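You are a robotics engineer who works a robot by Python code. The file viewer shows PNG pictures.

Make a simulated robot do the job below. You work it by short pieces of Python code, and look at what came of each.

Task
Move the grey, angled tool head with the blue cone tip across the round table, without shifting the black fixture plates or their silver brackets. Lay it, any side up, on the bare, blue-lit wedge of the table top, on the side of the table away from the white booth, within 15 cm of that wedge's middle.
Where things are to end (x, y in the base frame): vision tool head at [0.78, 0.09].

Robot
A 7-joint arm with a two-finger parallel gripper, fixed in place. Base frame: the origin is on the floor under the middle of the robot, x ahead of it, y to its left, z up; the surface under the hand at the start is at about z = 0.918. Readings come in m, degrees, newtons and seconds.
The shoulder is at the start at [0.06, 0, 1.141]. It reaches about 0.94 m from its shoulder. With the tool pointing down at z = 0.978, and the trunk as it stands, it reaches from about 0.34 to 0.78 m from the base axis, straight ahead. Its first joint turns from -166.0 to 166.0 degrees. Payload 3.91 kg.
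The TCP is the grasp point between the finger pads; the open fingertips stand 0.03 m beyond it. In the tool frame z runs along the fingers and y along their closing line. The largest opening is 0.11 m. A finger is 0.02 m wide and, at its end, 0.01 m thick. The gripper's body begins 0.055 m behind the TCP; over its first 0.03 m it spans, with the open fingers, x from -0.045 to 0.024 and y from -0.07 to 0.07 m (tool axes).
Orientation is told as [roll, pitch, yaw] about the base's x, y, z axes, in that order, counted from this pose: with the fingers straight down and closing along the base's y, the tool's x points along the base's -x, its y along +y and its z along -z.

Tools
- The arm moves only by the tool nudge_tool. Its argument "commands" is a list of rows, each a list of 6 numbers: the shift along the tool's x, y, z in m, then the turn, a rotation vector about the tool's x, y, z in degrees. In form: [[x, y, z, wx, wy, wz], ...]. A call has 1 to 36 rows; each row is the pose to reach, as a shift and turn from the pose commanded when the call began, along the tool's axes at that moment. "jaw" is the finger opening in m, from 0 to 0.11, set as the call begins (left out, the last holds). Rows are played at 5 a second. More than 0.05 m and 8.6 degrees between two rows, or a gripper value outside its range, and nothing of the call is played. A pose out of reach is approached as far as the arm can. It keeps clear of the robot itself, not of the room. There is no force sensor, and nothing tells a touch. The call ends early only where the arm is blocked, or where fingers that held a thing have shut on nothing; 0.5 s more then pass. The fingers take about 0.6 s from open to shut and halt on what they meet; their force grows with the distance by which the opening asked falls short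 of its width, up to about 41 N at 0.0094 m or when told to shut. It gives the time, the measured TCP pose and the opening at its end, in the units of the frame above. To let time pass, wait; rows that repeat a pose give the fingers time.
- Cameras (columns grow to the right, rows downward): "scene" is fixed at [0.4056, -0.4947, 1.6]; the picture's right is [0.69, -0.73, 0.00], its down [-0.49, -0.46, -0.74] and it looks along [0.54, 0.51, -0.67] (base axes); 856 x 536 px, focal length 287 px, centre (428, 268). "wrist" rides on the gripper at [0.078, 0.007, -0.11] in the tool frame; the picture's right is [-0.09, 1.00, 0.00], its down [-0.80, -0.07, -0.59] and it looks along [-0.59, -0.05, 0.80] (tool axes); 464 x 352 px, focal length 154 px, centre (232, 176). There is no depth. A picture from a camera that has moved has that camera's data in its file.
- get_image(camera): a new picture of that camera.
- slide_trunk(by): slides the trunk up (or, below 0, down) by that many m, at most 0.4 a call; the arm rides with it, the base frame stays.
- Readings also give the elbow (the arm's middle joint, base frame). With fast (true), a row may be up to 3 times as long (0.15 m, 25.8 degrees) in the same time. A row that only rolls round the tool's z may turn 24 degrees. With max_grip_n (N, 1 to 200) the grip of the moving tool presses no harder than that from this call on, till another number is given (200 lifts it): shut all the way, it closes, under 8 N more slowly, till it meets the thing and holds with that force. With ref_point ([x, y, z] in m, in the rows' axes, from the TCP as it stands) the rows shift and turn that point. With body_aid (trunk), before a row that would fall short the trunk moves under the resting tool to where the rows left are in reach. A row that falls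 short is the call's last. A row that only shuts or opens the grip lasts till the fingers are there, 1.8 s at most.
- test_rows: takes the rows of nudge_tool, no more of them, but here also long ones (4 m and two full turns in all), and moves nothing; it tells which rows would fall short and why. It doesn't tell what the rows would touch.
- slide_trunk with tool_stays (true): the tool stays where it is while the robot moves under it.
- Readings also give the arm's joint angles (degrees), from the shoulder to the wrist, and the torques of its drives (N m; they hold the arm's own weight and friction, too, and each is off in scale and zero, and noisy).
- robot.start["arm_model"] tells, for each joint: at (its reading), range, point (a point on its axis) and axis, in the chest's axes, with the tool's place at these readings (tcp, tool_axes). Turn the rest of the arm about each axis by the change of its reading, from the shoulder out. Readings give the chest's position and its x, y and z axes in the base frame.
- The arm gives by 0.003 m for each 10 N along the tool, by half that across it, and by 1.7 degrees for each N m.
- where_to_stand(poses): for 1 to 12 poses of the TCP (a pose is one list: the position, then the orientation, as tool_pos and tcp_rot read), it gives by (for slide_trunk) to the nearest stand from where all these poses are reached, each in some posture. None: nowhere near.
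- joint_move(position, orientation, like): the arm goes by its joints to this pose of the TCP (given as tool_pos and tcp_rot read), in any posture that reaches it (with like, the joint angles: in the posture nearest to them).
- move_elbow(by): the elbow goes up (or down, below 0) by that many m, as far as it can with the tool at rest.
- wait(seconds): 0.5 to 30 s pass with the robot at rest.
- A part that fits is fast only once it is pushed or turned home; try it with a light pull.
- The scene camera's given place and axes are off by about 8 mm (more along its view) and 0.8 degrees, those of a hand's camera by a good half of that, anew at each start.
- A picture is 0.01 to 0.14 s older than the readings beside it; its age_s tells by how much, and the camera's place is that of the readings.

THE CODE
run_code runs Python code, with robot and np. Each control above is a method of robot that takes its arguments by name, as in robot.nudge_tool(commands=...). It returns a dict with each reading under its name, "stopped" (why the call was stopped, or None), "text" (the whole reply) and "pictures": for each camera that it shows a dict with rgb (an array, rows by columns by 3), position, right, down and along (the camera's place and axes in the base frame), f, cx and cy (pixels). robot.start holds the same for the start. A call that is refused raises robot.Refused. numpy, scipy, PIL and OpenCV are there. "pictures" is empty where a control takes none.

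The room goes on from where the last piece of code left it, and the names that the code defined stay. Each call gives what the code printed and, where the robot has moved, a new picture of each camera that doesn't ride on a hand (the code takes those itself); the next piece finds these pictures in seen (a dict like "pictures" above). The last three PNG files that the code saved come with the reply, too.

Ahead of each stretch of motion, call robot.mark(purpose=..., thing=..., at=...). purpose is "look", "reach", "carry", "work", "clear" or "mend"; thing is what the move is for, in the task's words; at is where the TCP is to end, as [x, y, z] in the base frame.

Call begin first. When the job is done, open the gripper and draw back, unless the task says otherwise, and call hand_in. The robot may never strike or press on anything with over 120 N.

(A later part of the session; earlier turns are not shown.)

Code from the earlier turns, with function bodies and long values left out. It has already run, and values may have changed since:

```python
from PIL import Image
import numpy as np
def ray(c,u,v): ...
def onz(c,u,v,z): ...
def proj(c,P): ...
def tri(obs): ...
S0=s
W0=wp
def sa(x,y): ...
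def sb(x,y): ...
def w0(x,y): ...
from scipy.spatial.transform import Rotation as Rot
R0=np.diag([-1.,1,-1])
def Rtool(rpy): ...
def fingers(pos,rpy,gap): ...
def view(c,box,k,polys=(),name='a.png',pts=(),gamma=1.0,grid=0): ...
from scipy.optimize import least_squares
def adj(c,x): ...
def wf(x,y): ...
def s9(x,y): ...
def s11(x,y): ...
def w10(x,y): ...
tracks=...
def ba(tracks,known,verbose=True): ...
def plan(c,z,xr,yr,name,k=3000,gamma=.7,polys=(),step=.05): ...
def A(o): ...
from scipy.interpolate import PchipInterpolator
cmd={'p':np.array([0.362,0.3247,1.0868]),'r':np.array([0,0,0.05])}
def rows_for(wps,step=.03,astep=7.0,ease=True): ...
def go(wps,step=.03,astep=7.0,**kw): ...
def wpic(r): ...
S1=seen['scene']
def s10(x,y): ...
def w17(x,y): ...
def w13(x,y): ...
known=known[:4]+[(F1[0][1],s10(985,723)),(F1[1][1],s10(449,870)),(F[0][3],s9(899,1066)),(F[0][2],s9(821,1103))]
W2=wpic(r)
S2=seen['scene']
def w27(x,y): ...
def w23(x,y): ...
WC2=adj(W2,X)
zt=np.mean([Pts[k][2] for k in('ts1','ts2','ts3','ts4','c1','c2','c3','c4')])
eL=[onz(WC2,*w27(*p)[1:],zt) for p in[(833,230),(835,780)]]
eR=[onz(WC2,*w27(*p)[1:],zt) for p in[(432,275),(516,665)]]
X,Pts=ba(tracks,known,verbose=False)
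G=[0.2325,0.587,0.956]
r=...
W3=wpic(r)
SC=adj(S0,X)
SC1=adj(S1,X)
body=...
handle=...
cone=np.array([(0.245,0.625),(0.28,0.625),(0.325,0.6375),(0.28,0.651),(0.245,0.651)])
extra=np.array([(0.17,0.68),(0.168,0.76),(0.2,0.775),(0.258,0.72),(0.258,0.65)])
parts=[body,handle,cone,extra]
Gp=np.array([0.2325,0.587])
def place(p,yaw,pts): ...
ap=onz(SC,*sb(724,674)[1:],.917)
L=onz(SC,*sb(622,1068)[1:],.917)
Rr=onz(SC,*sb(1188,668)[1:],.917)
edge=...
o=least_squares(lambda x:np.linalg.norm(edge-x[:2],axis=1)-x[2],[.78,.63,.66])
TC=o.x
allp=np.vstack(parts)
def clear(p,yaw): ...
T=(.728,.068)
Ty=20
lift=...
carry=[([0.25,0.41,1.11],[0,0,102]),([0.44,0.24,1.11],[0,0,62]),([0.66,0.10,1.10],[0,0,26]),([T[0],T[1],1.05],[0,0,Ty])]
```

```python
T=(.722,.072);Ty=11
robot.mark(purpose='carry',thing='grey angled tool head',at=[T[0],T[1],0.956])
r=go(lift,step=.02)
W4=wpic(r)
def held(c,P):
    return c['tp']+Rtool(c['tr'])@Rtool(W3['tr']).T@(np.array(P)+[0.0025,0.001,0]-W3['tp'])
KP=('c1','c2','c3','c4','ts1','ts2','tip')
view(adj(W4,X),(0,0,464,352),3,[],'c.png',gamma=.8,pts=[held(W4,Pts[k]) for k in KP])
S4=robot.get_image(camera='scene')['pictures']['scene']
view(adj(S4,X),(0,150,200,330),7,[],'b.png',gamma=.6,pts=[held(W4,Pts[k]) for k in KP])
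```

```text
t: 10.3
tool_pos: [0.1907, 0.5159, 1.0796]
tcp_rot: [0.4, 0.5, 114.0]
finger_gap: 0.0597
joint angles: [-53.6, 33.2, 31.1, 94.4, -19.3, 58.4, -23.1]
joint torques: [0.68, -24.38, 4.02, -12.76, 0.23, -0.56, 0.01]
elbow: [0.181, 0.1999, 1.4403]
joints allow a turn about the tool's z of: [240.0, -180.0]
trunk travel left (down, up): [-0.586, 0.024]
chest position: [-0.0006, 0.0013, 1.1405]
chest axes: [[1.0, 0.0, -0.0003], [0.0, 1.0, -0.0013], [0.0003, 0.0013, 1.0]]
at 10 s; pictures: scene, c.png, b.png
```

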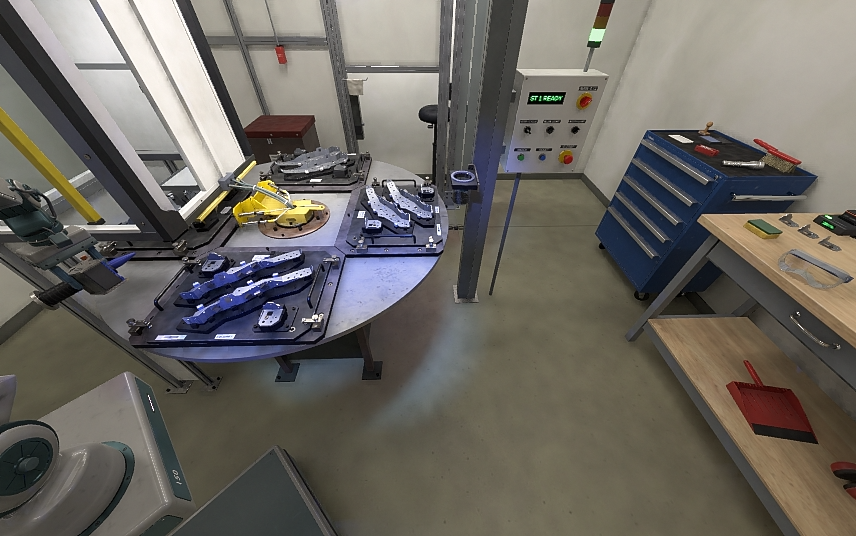

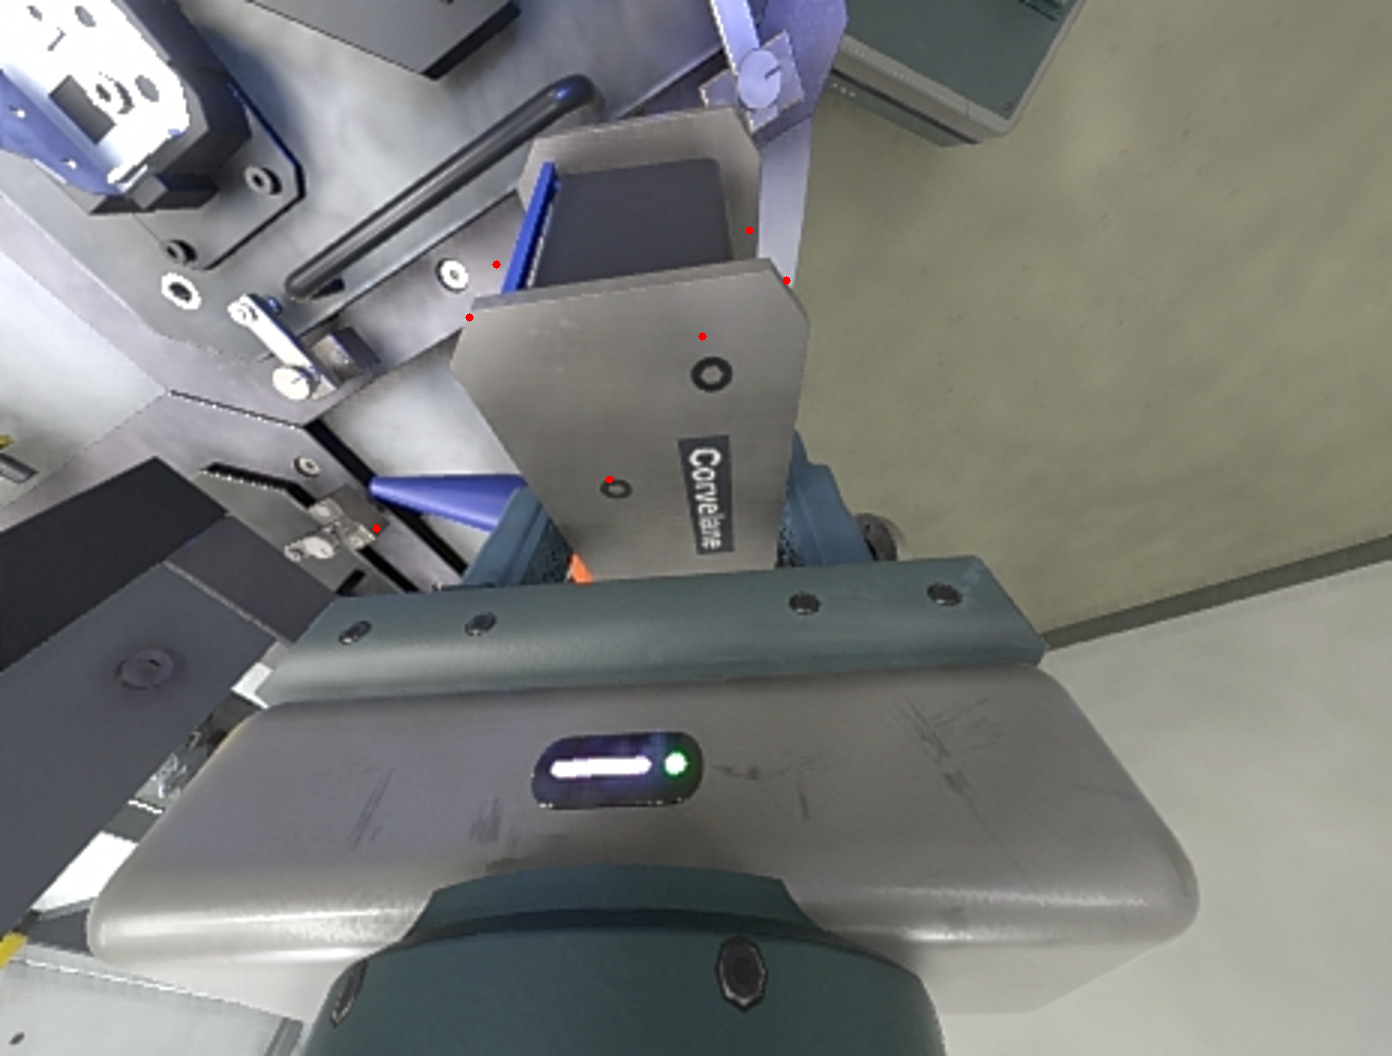

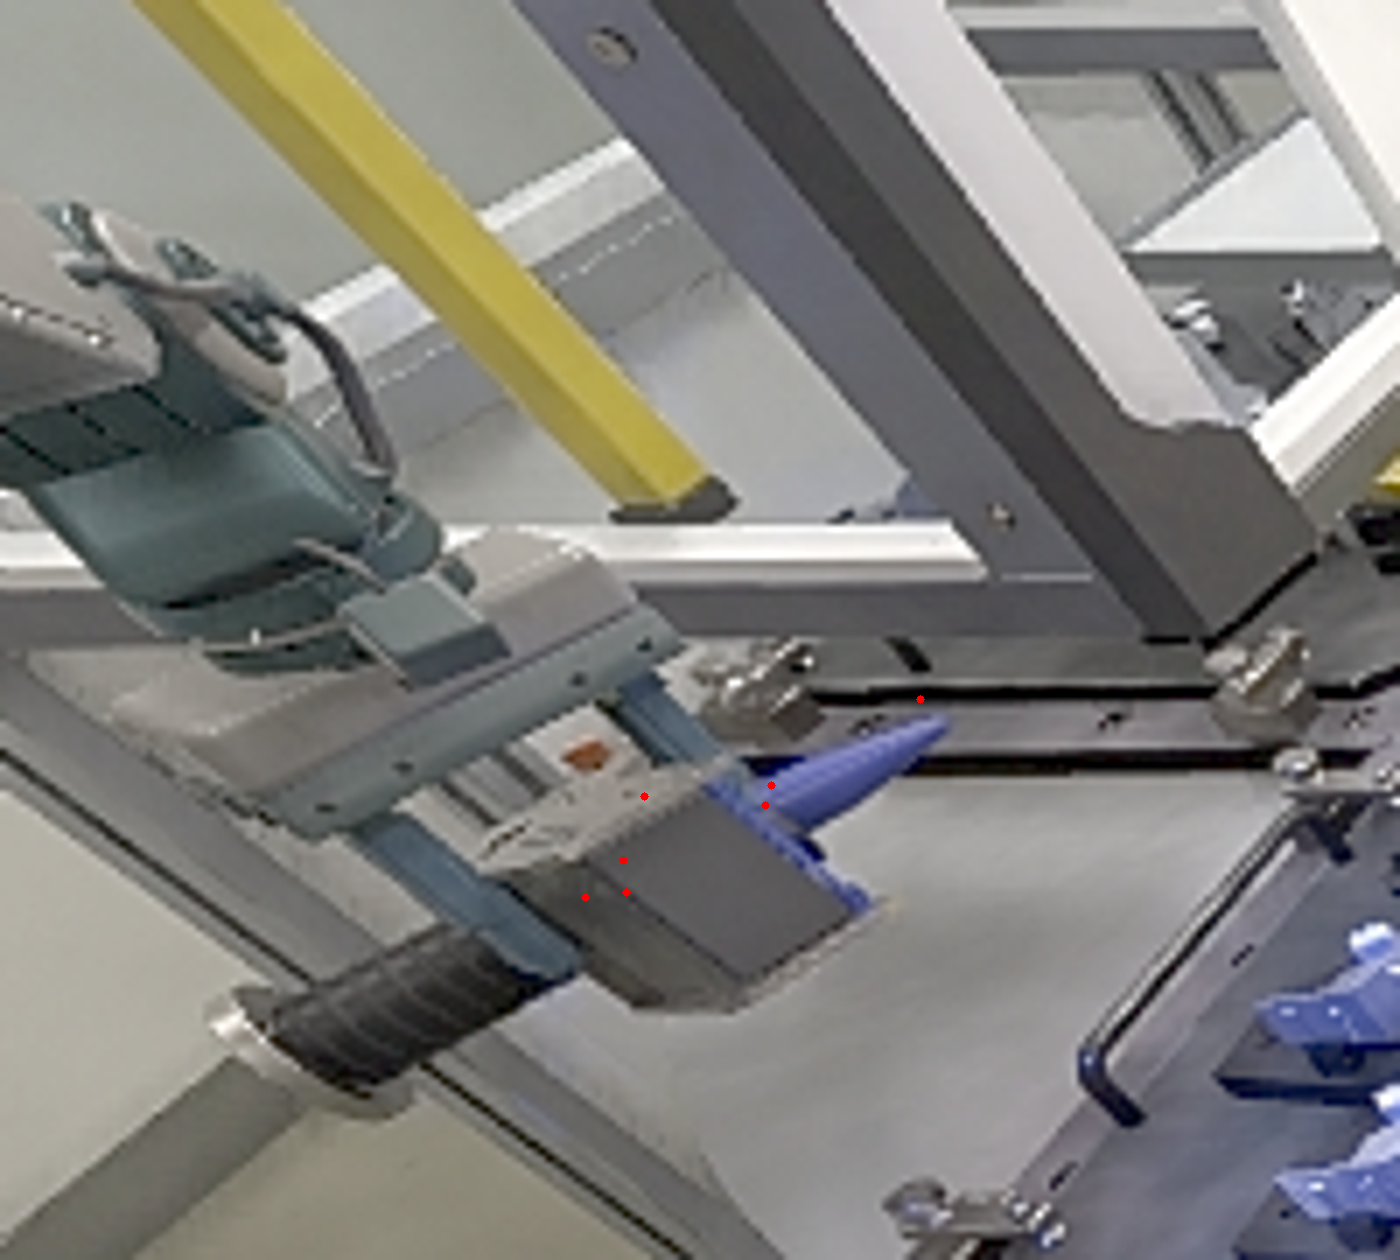

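```python
def fit_inhand(c,obs,sc=None,sobs={}):
    ca=adj(c,X);R3=Rtool(W3['tr']);Rc=Rtool(c['tr'])
    def Pw(x,P): return c['tp']+Rc@(Rot.from_rotvec(x[3:]).apply(R3.T@(np.array(P)-W3['tp']))+x[:3])
    def res(x):
        r=[proj(ca,Pw(x,Pts[k]))-np.array(v)/3 for k,v in obs.items()]
        if sc is not None: r+=[.5*(proj(adj(sc,X),Pw(x,Pts[k]))-np.array(v)) for k,v in sobs.items()]
        return np.concatenate(r)
    o=least_squares(res,np.zeros(6),x_scale=.01);print(o.x[:3].round(4),np.degrees(o.x[3:]).round(1),np.abs(o.fun).max().round(2));return o.x
x3=fit_inhand(W3,{'c1':(473,305),'c2':(499,248),'c3':(755,210),'c4':(793,268),'ts1':(707,322),'ts2':(615,469),'tip':(380,522)})
x4=fit_inhand(W4,{'c1':(449,368),'c2':(470,313),'c3':(774,274),'c4':(810,325),'ts1':(712,373),'ts2':(616,488),'tip':(371,488)},S4,{'tip':(946/7,722/7+150),'c3':(575/7,862/7+150),'bot3':(735/7,1012/7+150)})
W4b=wpic(r)
print(np.abs(W4b['rgb'].astype(float)-W4['rgb']).mean())
view(adj(W4b,X),(0,0,464,352),3,[],'c.png',gamma=.8)
```

```text
[ 0.0009 -0.0024 -0.0011] [ 0.   0.3 -0.4] 1.24
[ 0.0052 -0.0014  0.0043] [-0.2 20.9  0.1] 2.74
10.56725933908046
at 10 s; pictures: c.png
```

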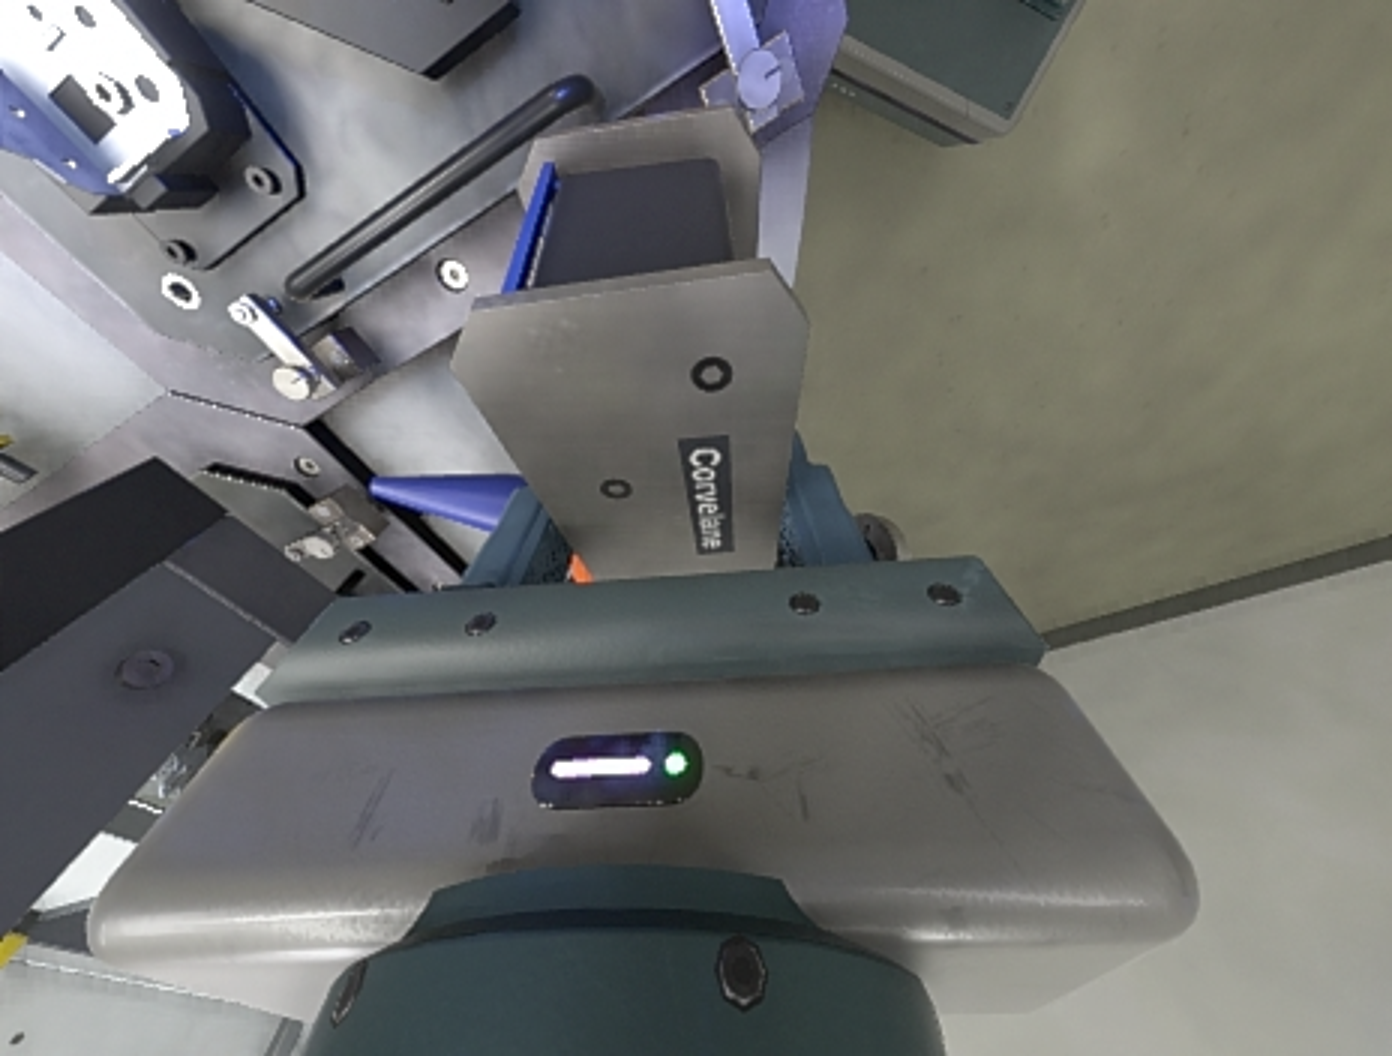

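```python
def rows_for(wps,step=.03,astep=7.0,ease=True):
    Q=np.array([np.r_[cmd['p'],cmd['r']]]+[np.r_[p,r] for p,r in wps],float)
    d=np.maximum(np.linalg.norm(np.diff(Q[:,:3],axis=0),axis=1)/step,np.linalg.norm(np.diff(Q[:,3:],axis=0),axis=1)/astep)
    t=np.r_[0,np.cumsum(d)];f=PchipInterpolator(t,Q)
    n=max(1,int(np.ceil(t[-1])))
    wgt=np.r_[.2,.5,.8,np.ones(n-3),.8,.5,.2] if n>5 else np.r_[.5,np.ones(n-1),.5]
    ts=np.cumsum(wgt)/wgt.sum()*t[-1]
    Rc=Rtool(cmd['r'])
    return [[float(v) for v in np.r_[Rc.T@(q[:3]-cmd['p']),Rot.from_matrix(Rc.T@Rtool(q[3:])).as_rotvec(degrees=True)]] for q in f(ts)]
carry=[([0.20,0.485,1.135],[0,0,112]),([0.27,0.39,1.165],[0,0,97]),([0.45,0.235,1.165],[0,0,58]),([0.645,0.11,1.15],[0,0,22]),([0.735,0.075,1.095],[0,0,Ty])]
rows=rows_for(carry,step=.03);print(len(rows));t_=robot.test_rows(commands=rows)['text'];print(t_)
if 'every row' in t_:
    robot.mark(purpose='carry',thing='grey angled tool head',at=[T[0],T[1],0.958])
    r=go(carry,step=.03)
    W5=wpic(r);S5=robot.get_image(camera='scene')['pictures']['scene']
    def held2(c,x,P): return c['tp']+Rtool(c['tr'])@(Rot.from_rotvec(x[3:]).apply(Rtool(W3['tr']).T@(np.array(P)-W3['tp']))+x[:3])
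    view(adj(W5,X),(0,0,464,352),3,[],'c.png',gamma=.8,pts=[held2(W5,x4,Pts[k]) for k in KP])
    view(adj(S5,X),(270,170,470,350),7,[[held2(W5,x4,[*p,z]) for p in body] for z in(.898,.97)],'b.png',gamma=.7)
```

```text
29
every row is in reach
t: 17.7
tool_pos: [0.7361, 0.0758, 1.096]
tcp_rot: [-0.1, 0.3, 10.9]
finger_gap: 0.0597
joint angles: [-6.4, 53.5, 0.0, 48.4, -0.1, 78.2, -4.5]
joint torques: [0.64, -34.04, -1.71, -15.66, 0.03, -0.63, -0.03]
elbow: [0.3848, 0.0372, 1.3358]
joints allow a turn about the tool's z of: [190.0, -180.0]
trunk travel left (down, up): [-0.586, 0.024]
chest position: [0.0015, -0.0002, 1.1404]
chest axes: [[1.0, 0.0, -0.0015], [0.0, 1.0, -0.0002], [0.0015, 0.0002, 1.0]]
at 18 s; pictures: scene, c.png, b.png
```

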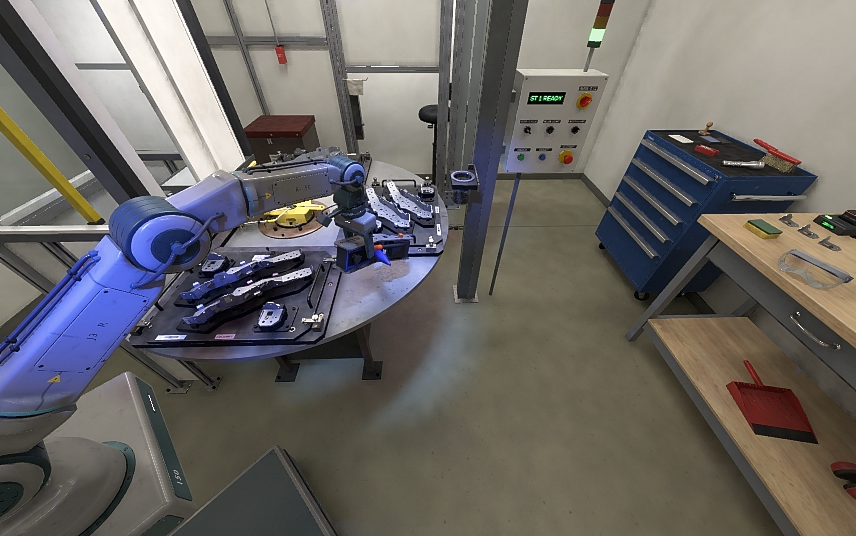

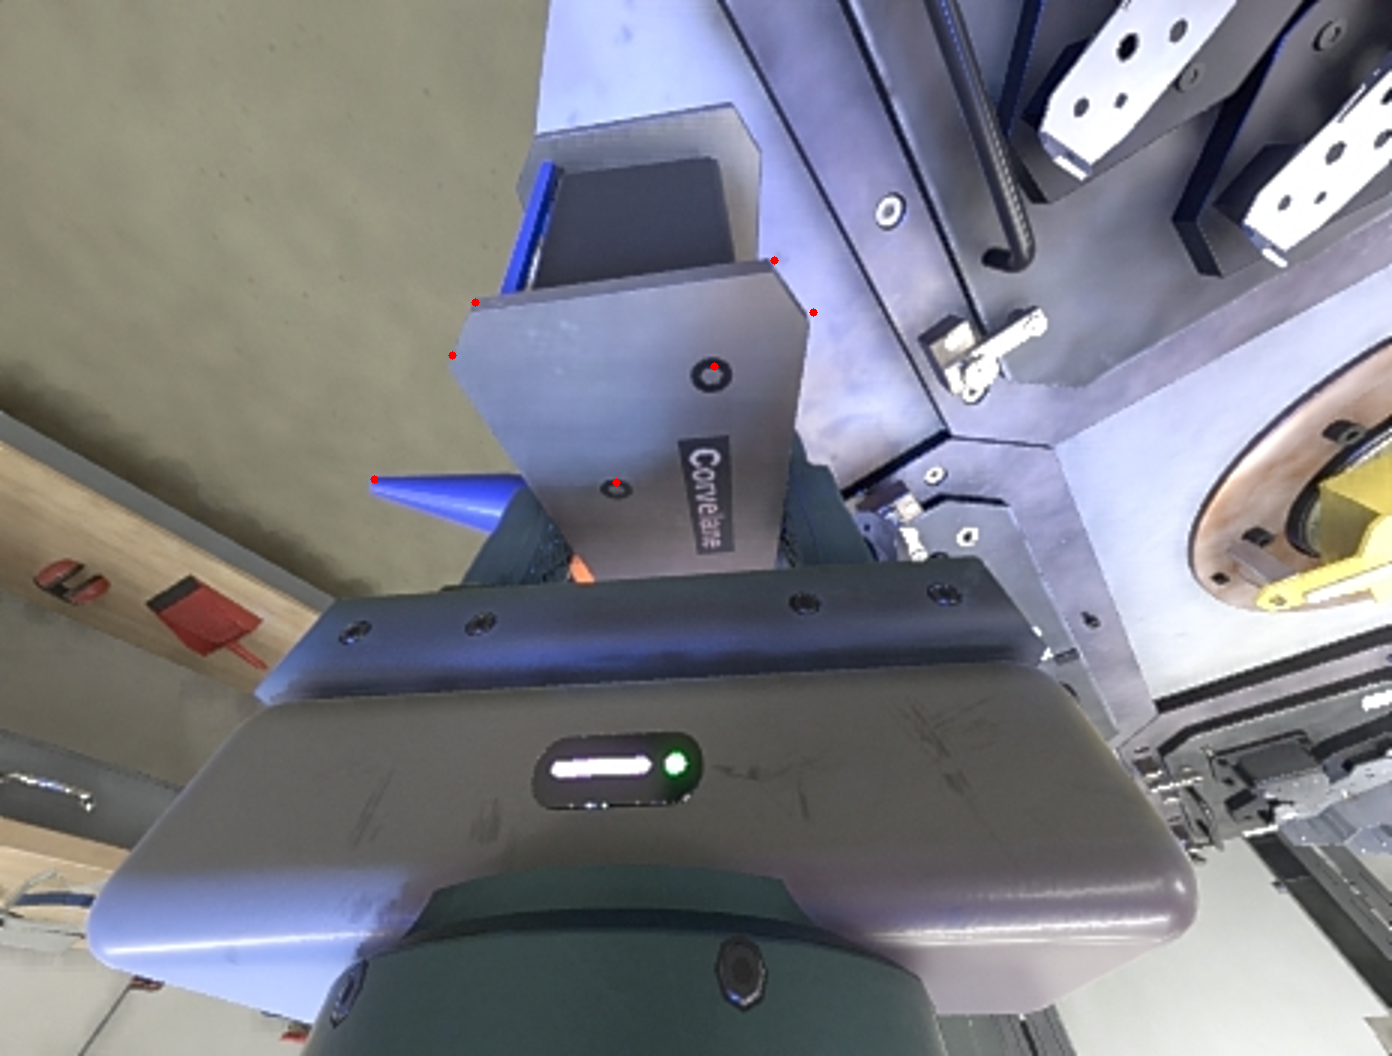

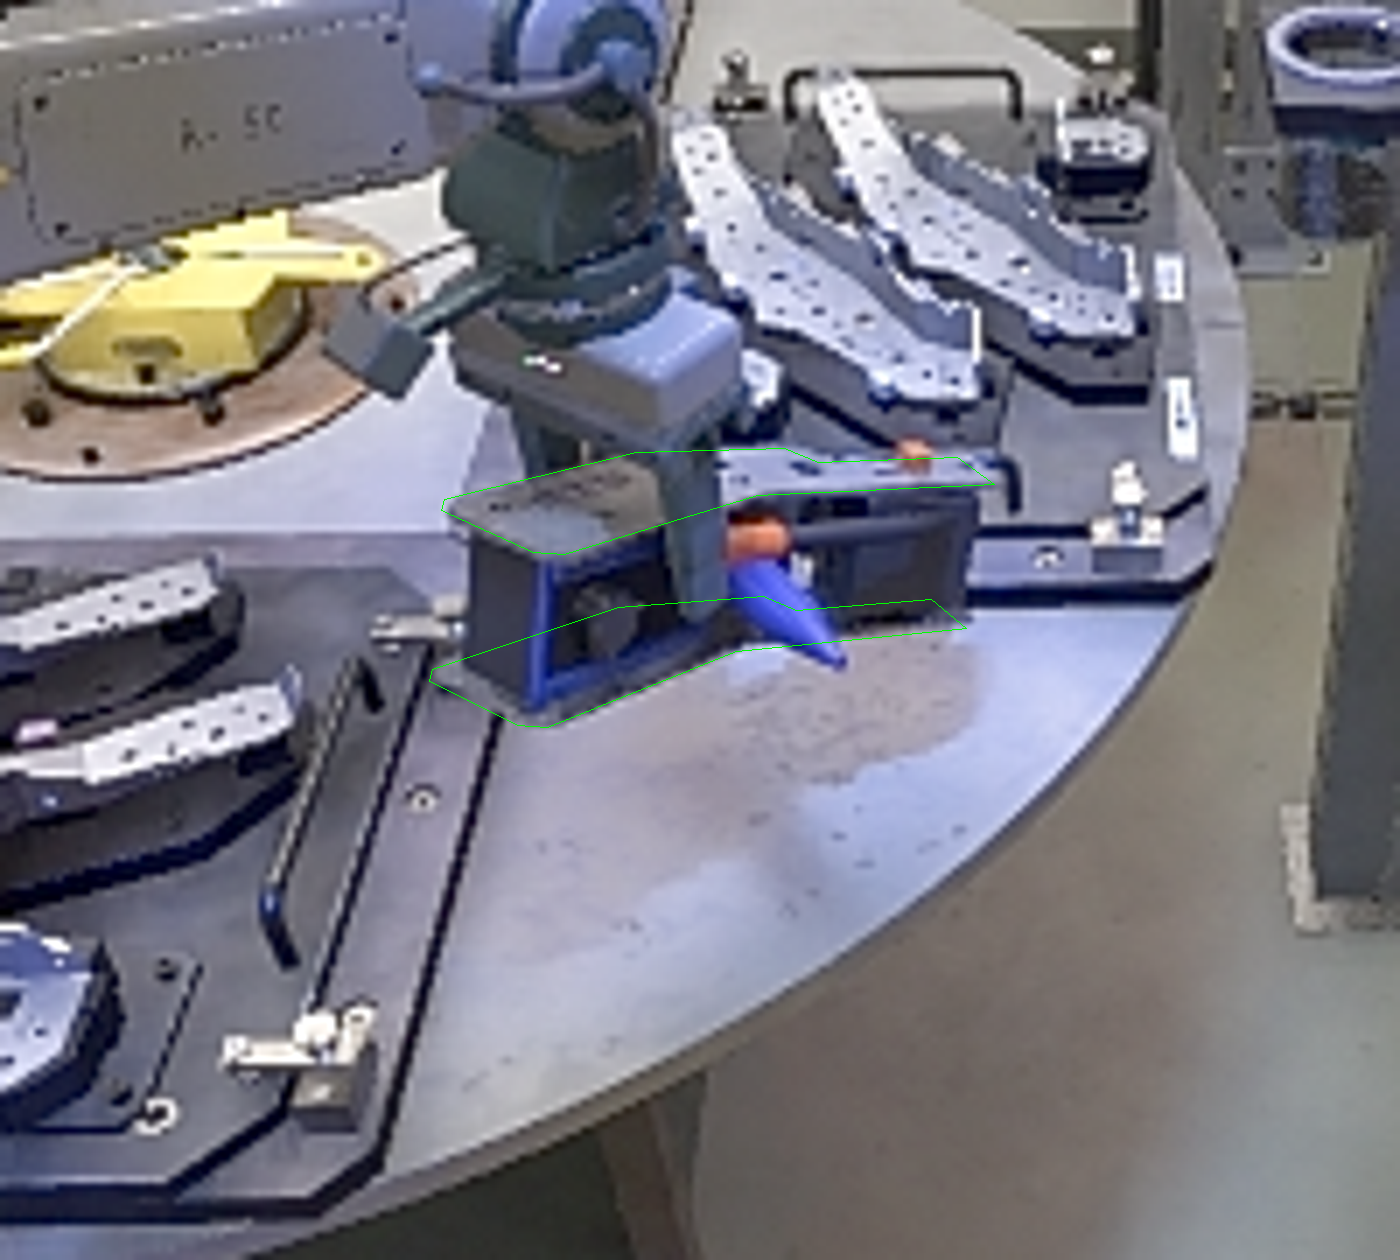

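```python
x5=fit_inhand(W5,{'c1':(450,369),'c2':(470,313),'c3':(774,274),'c4':(810,325),'ts1':(711.5,374),'ts2':(616,489),'tip':(371,487)})
x5b=fit_inhand(W5,{'c1':(450,369),'c2':(470,313),'c3':(774,274),'c4':(810,325),'ts1':(711.5,374),'ts2':(616,489),'tip':(371,487),'bot':(536,139)})
WC5=adj(W5,X)
print('apex',tri([(WC5,951/3,434/3),A(sb(724,674))]),'screw',tri([(WC5,889/3,211/3),A(sb(652,820))]))
print('table edge',onz(WC5,548/3,5/3,.898),onz(WC5,537/3,120/3,.898))
R3=Rtool(W3['tr']);Rz=Rot.from_euler('z',Ty-114,degrees=True).as_matrix()
Rx3=Rot.from_rotvec(x3[3:]).as_matrix();Rx5=Rot.from_rotvec(x5[3:]).as_matrix()
Rh=Rz@R3@Rx3@Rx5.T
org=W3['tp']+R3@x3[:3]
ph=np.array([T[0],T[1],org[2]])-Rh@x5[:3]
def rpy(R): return Rot.from_matrix(R@R0.T).as_euler('xyz',degrees=True)
print('final',ph,rpy(Rh))
piv=np.r_[place(T,Ty,np.array([[0.203,0.762]]))[0],0.898]
rv=Rot.from_matrix(Rtool([0,0,Ty])@Rh.T).as_rotvec()
down=[]
for f in(1,.66,.33,0):
    Rf=Rot.from_rotvec(rv*f).as_matrix()
    down.append(((piv+Rf@(ph-piv)+[0,0,.002*f-.0015*(1-f)]).round(4).tolist(),rpy(Rf@Rh).round(2).tolist()))
print(piv,down,clear(T,Ty))
rows=rows_for(down,step=.014,astep=3.5);print(len(rows),robot.test_rows(commands=rows)['text'])
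```

```text
[ 0.0041 -0.002   0.0033] [ 0.3 21.2  0.1] 0.72
[ 0.004  -0.0021  0.0034] [ 0.6 21.2  0. ] 0.86
apex (array([0.775 , 0.2576, 0.9205]), [array([-0.3,  0.4]), array([-0.2,  0.1])]) screw (array([0.6594, 0.1736, 0.9168]), [array([-0.6,  0.7]), array([-0.4,  0. ])])
table edge [ 5.99660734e-01 -4.07229814e-04  8.98000000e-01] [ 0.6401036  -0.00930126  0.898     ]
final [0.72417746 0.07447275 0.96137085] [  0.39919403 -20.9588741   11.45835964]
[0.89915082 0.06137748 0.898     ] [([0.7573, 0.0831, 1.0193], [0.0, 0.0, 11.0]), ([0.7438, 0.0797, 1.0005], [0.15, -7.13, 11.17]), ([0.7329, 0.0769, 0.9808], [0.28, -14.04, 11.32]), ([0.7242, 0.0745, 0.9599], [0.4, -20.96, 11.46])] (array([0.031, 0.026, 0.036]), array([0.767, 0.075]))
15 every row is in reach
at 18 s; pictures: scene
```

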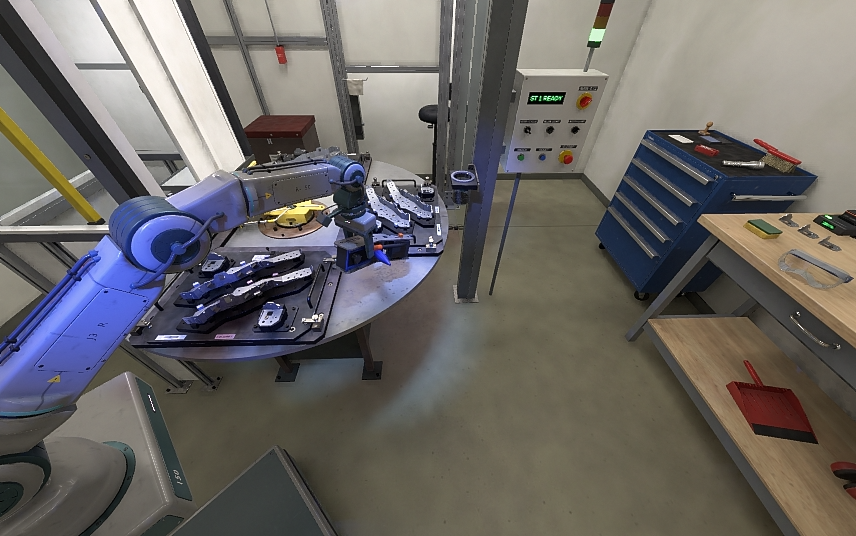

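```python
robot.mark(purpose='carry',thing='grey angled tool head',at=down[-1][0])
r=go(down,step=.014,astep=3.5)
W6=wpic(r);S6=robot.get_image(camera='scene')['pictures']['scene']
view(adj(W6,X),(0,0,464,352),3,[],'c.png',gamma=.8,pts=[held2(W6,x5,Pts[k]) for k in KP])
view(adj(S6,X),(270,170,470,350),7,[[[*p,z] for p in place(T,Ty,body)] for z in(.898,.97)],'b.png',gamma=.7)
```

```text
t: 21.1
tool_pos: [0.7234, 0.0754, 0.9609]
tcp_rot: [0.4, -21.5, 11.3]
finger_gap: 0.0597
joint angles: [-4.1, 48.7, 2.5, 84.2, 1.3, 25.6, -7.1]
joint torques: [1.79, -30.35, -0.86, -12.45, 0.28, -1.07, -0.04]
elbow: [0.3691, 0.0236, 1.3637]
joints allow a turn about the tool's z of: [220.0, -210.0]
trunk travel left (down, up): [-0.586, 0.024]
chest position: [0.001, 0.0, 1.1405]
chest axes: [[1.0, 0.0, -0.0011], [0.0, 1.0, -0.0003], [0.0011, 0.0003, 1.0]]
at 21 s; pictures: scene, c.png, b.png
```

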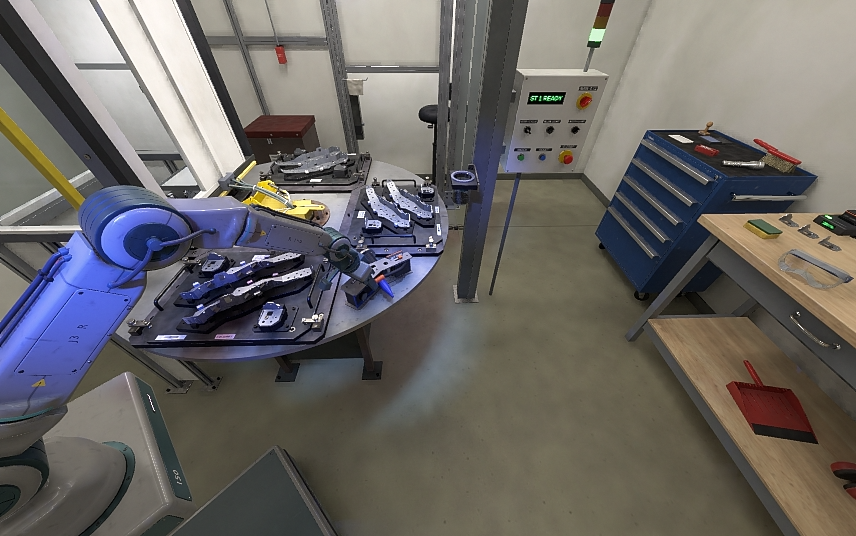

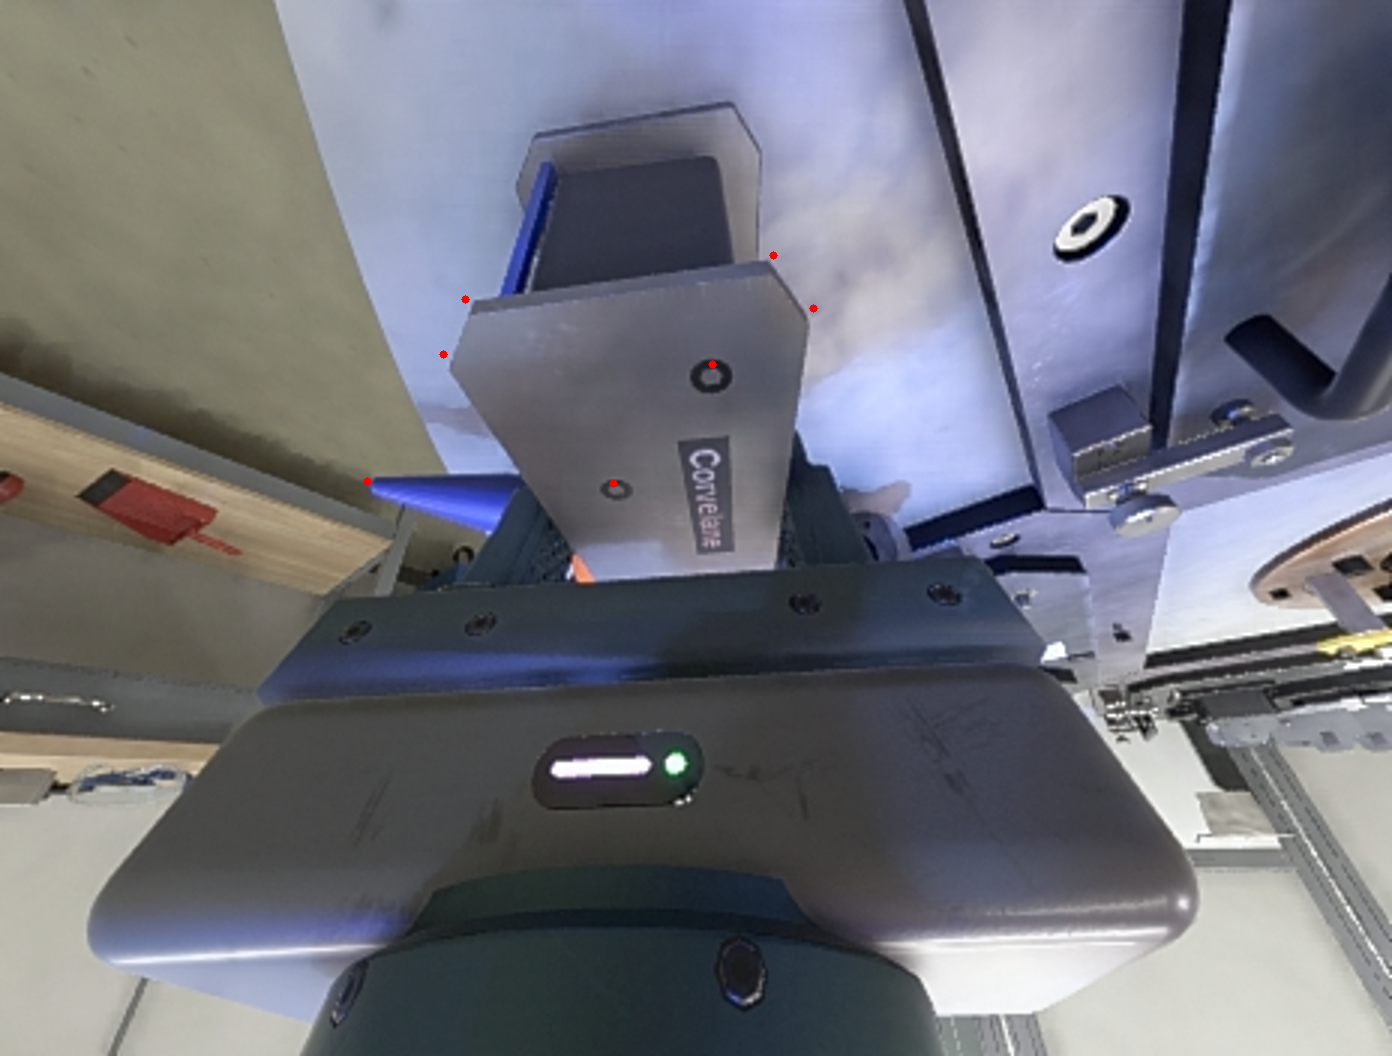

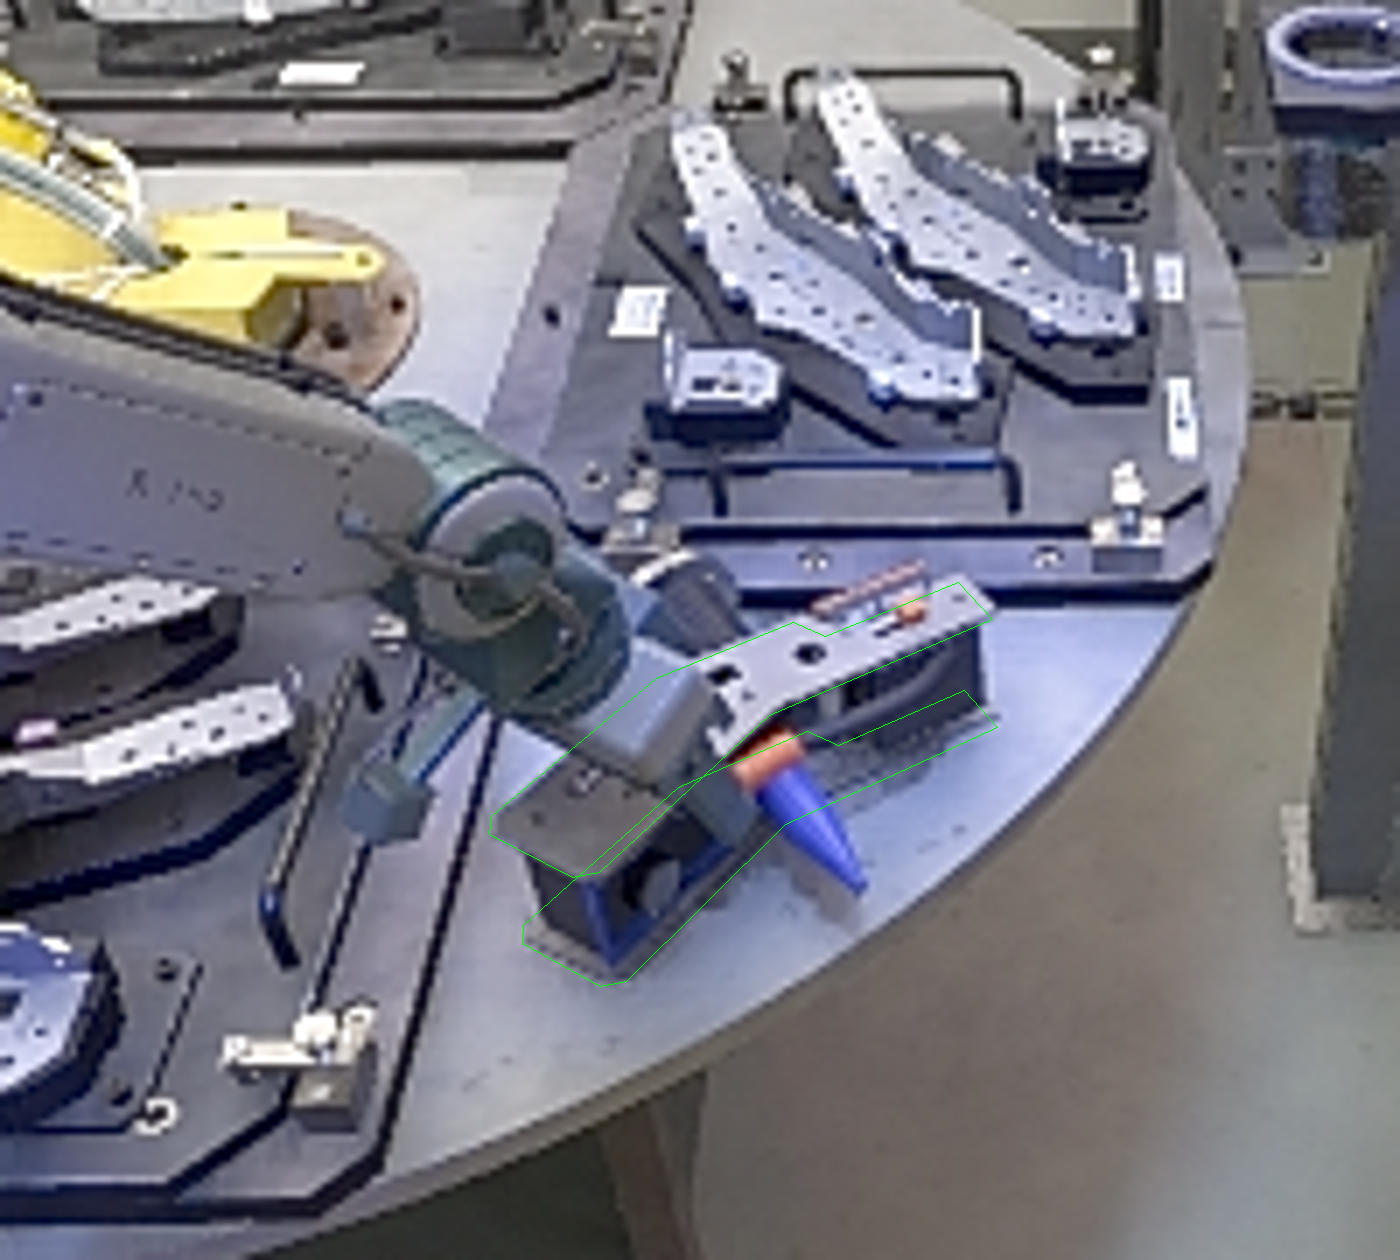

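```python
Rc=Rtool(cmd['r']);p0=cmd['p'].copy()
back=[((p0+Rc@[0.003,0,-0.012]).tolist(),cmd['r'].tolist()),((p0+Rc@[0.003,0,-0.065]).tolist(),cmd['r'].tolist()),([0.665,0.06,1.12],[0,-14,11.4])]
robot.mark(purpose='clear',thing='grey angled tool head',at=back[-1][0])
r=robot.nudge_tool(commands=[[0]*6],jaw=0.07);print(r['finger_gap'],r['tool_pos'],r['stopped'])
if r['finger_gap']>0.067:
    r=go(back,step=.028,jaw=0.074)
W7=wpic(r);S7=robot.get_image(camera='scene')['pictures']['scene']
view(adj(W7,X),(0,0,464,352),3,[[[*p,.97] for p in place(T,Ty,body)]],'c.png',gamma=.8)
view(adj(S7,X),(270,170,470,350),7,[[[*p,z] for p in place(T,Ty,body)] for z in(.898,.97)],'b.png',gamma=.7,pts=[[.78,.09,.97]])
a=Image.fromarray(np.vstack([S0['rgb'][140:370,90:460],S7['rgb'][140:370,90:460]]));a.resize((a.width*3,a.height*3),Image.LANCZOS).save('a.png')
```

```text
0.0695 [0.724, 0.0752, 0.9626] None
t: 24.9
tool_pos: [0.6651, 0.0596, 1.1197]
tcp_rot: [-0.3, -13.9, 11.5]
finger_gap: 0.0736
joint angles: [-3.9, 31.4, 2.0, 85.7, 0.2, 48.9, -6.2]
joint torques: [0.92, -18.79, -0.94, -8.44, 0.08, -0.25, 0.03]
elbow: [0.2899, 0.0166, 1.4434]
joints allow a turn about the tool's z of: [210.0, -200.0]
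trunk travel left (down, up): [-0.586, 0.024]
chest position: [0.0004, 0.0001, 1.1405]
chest axes: [[1.0, 0.0, -0.0001], [0.0, 1.0, -0.0001], [0.0001, 0.0001, 1.0]]
at 25 s; pictures: scene, c.png, b.png, a.png
```

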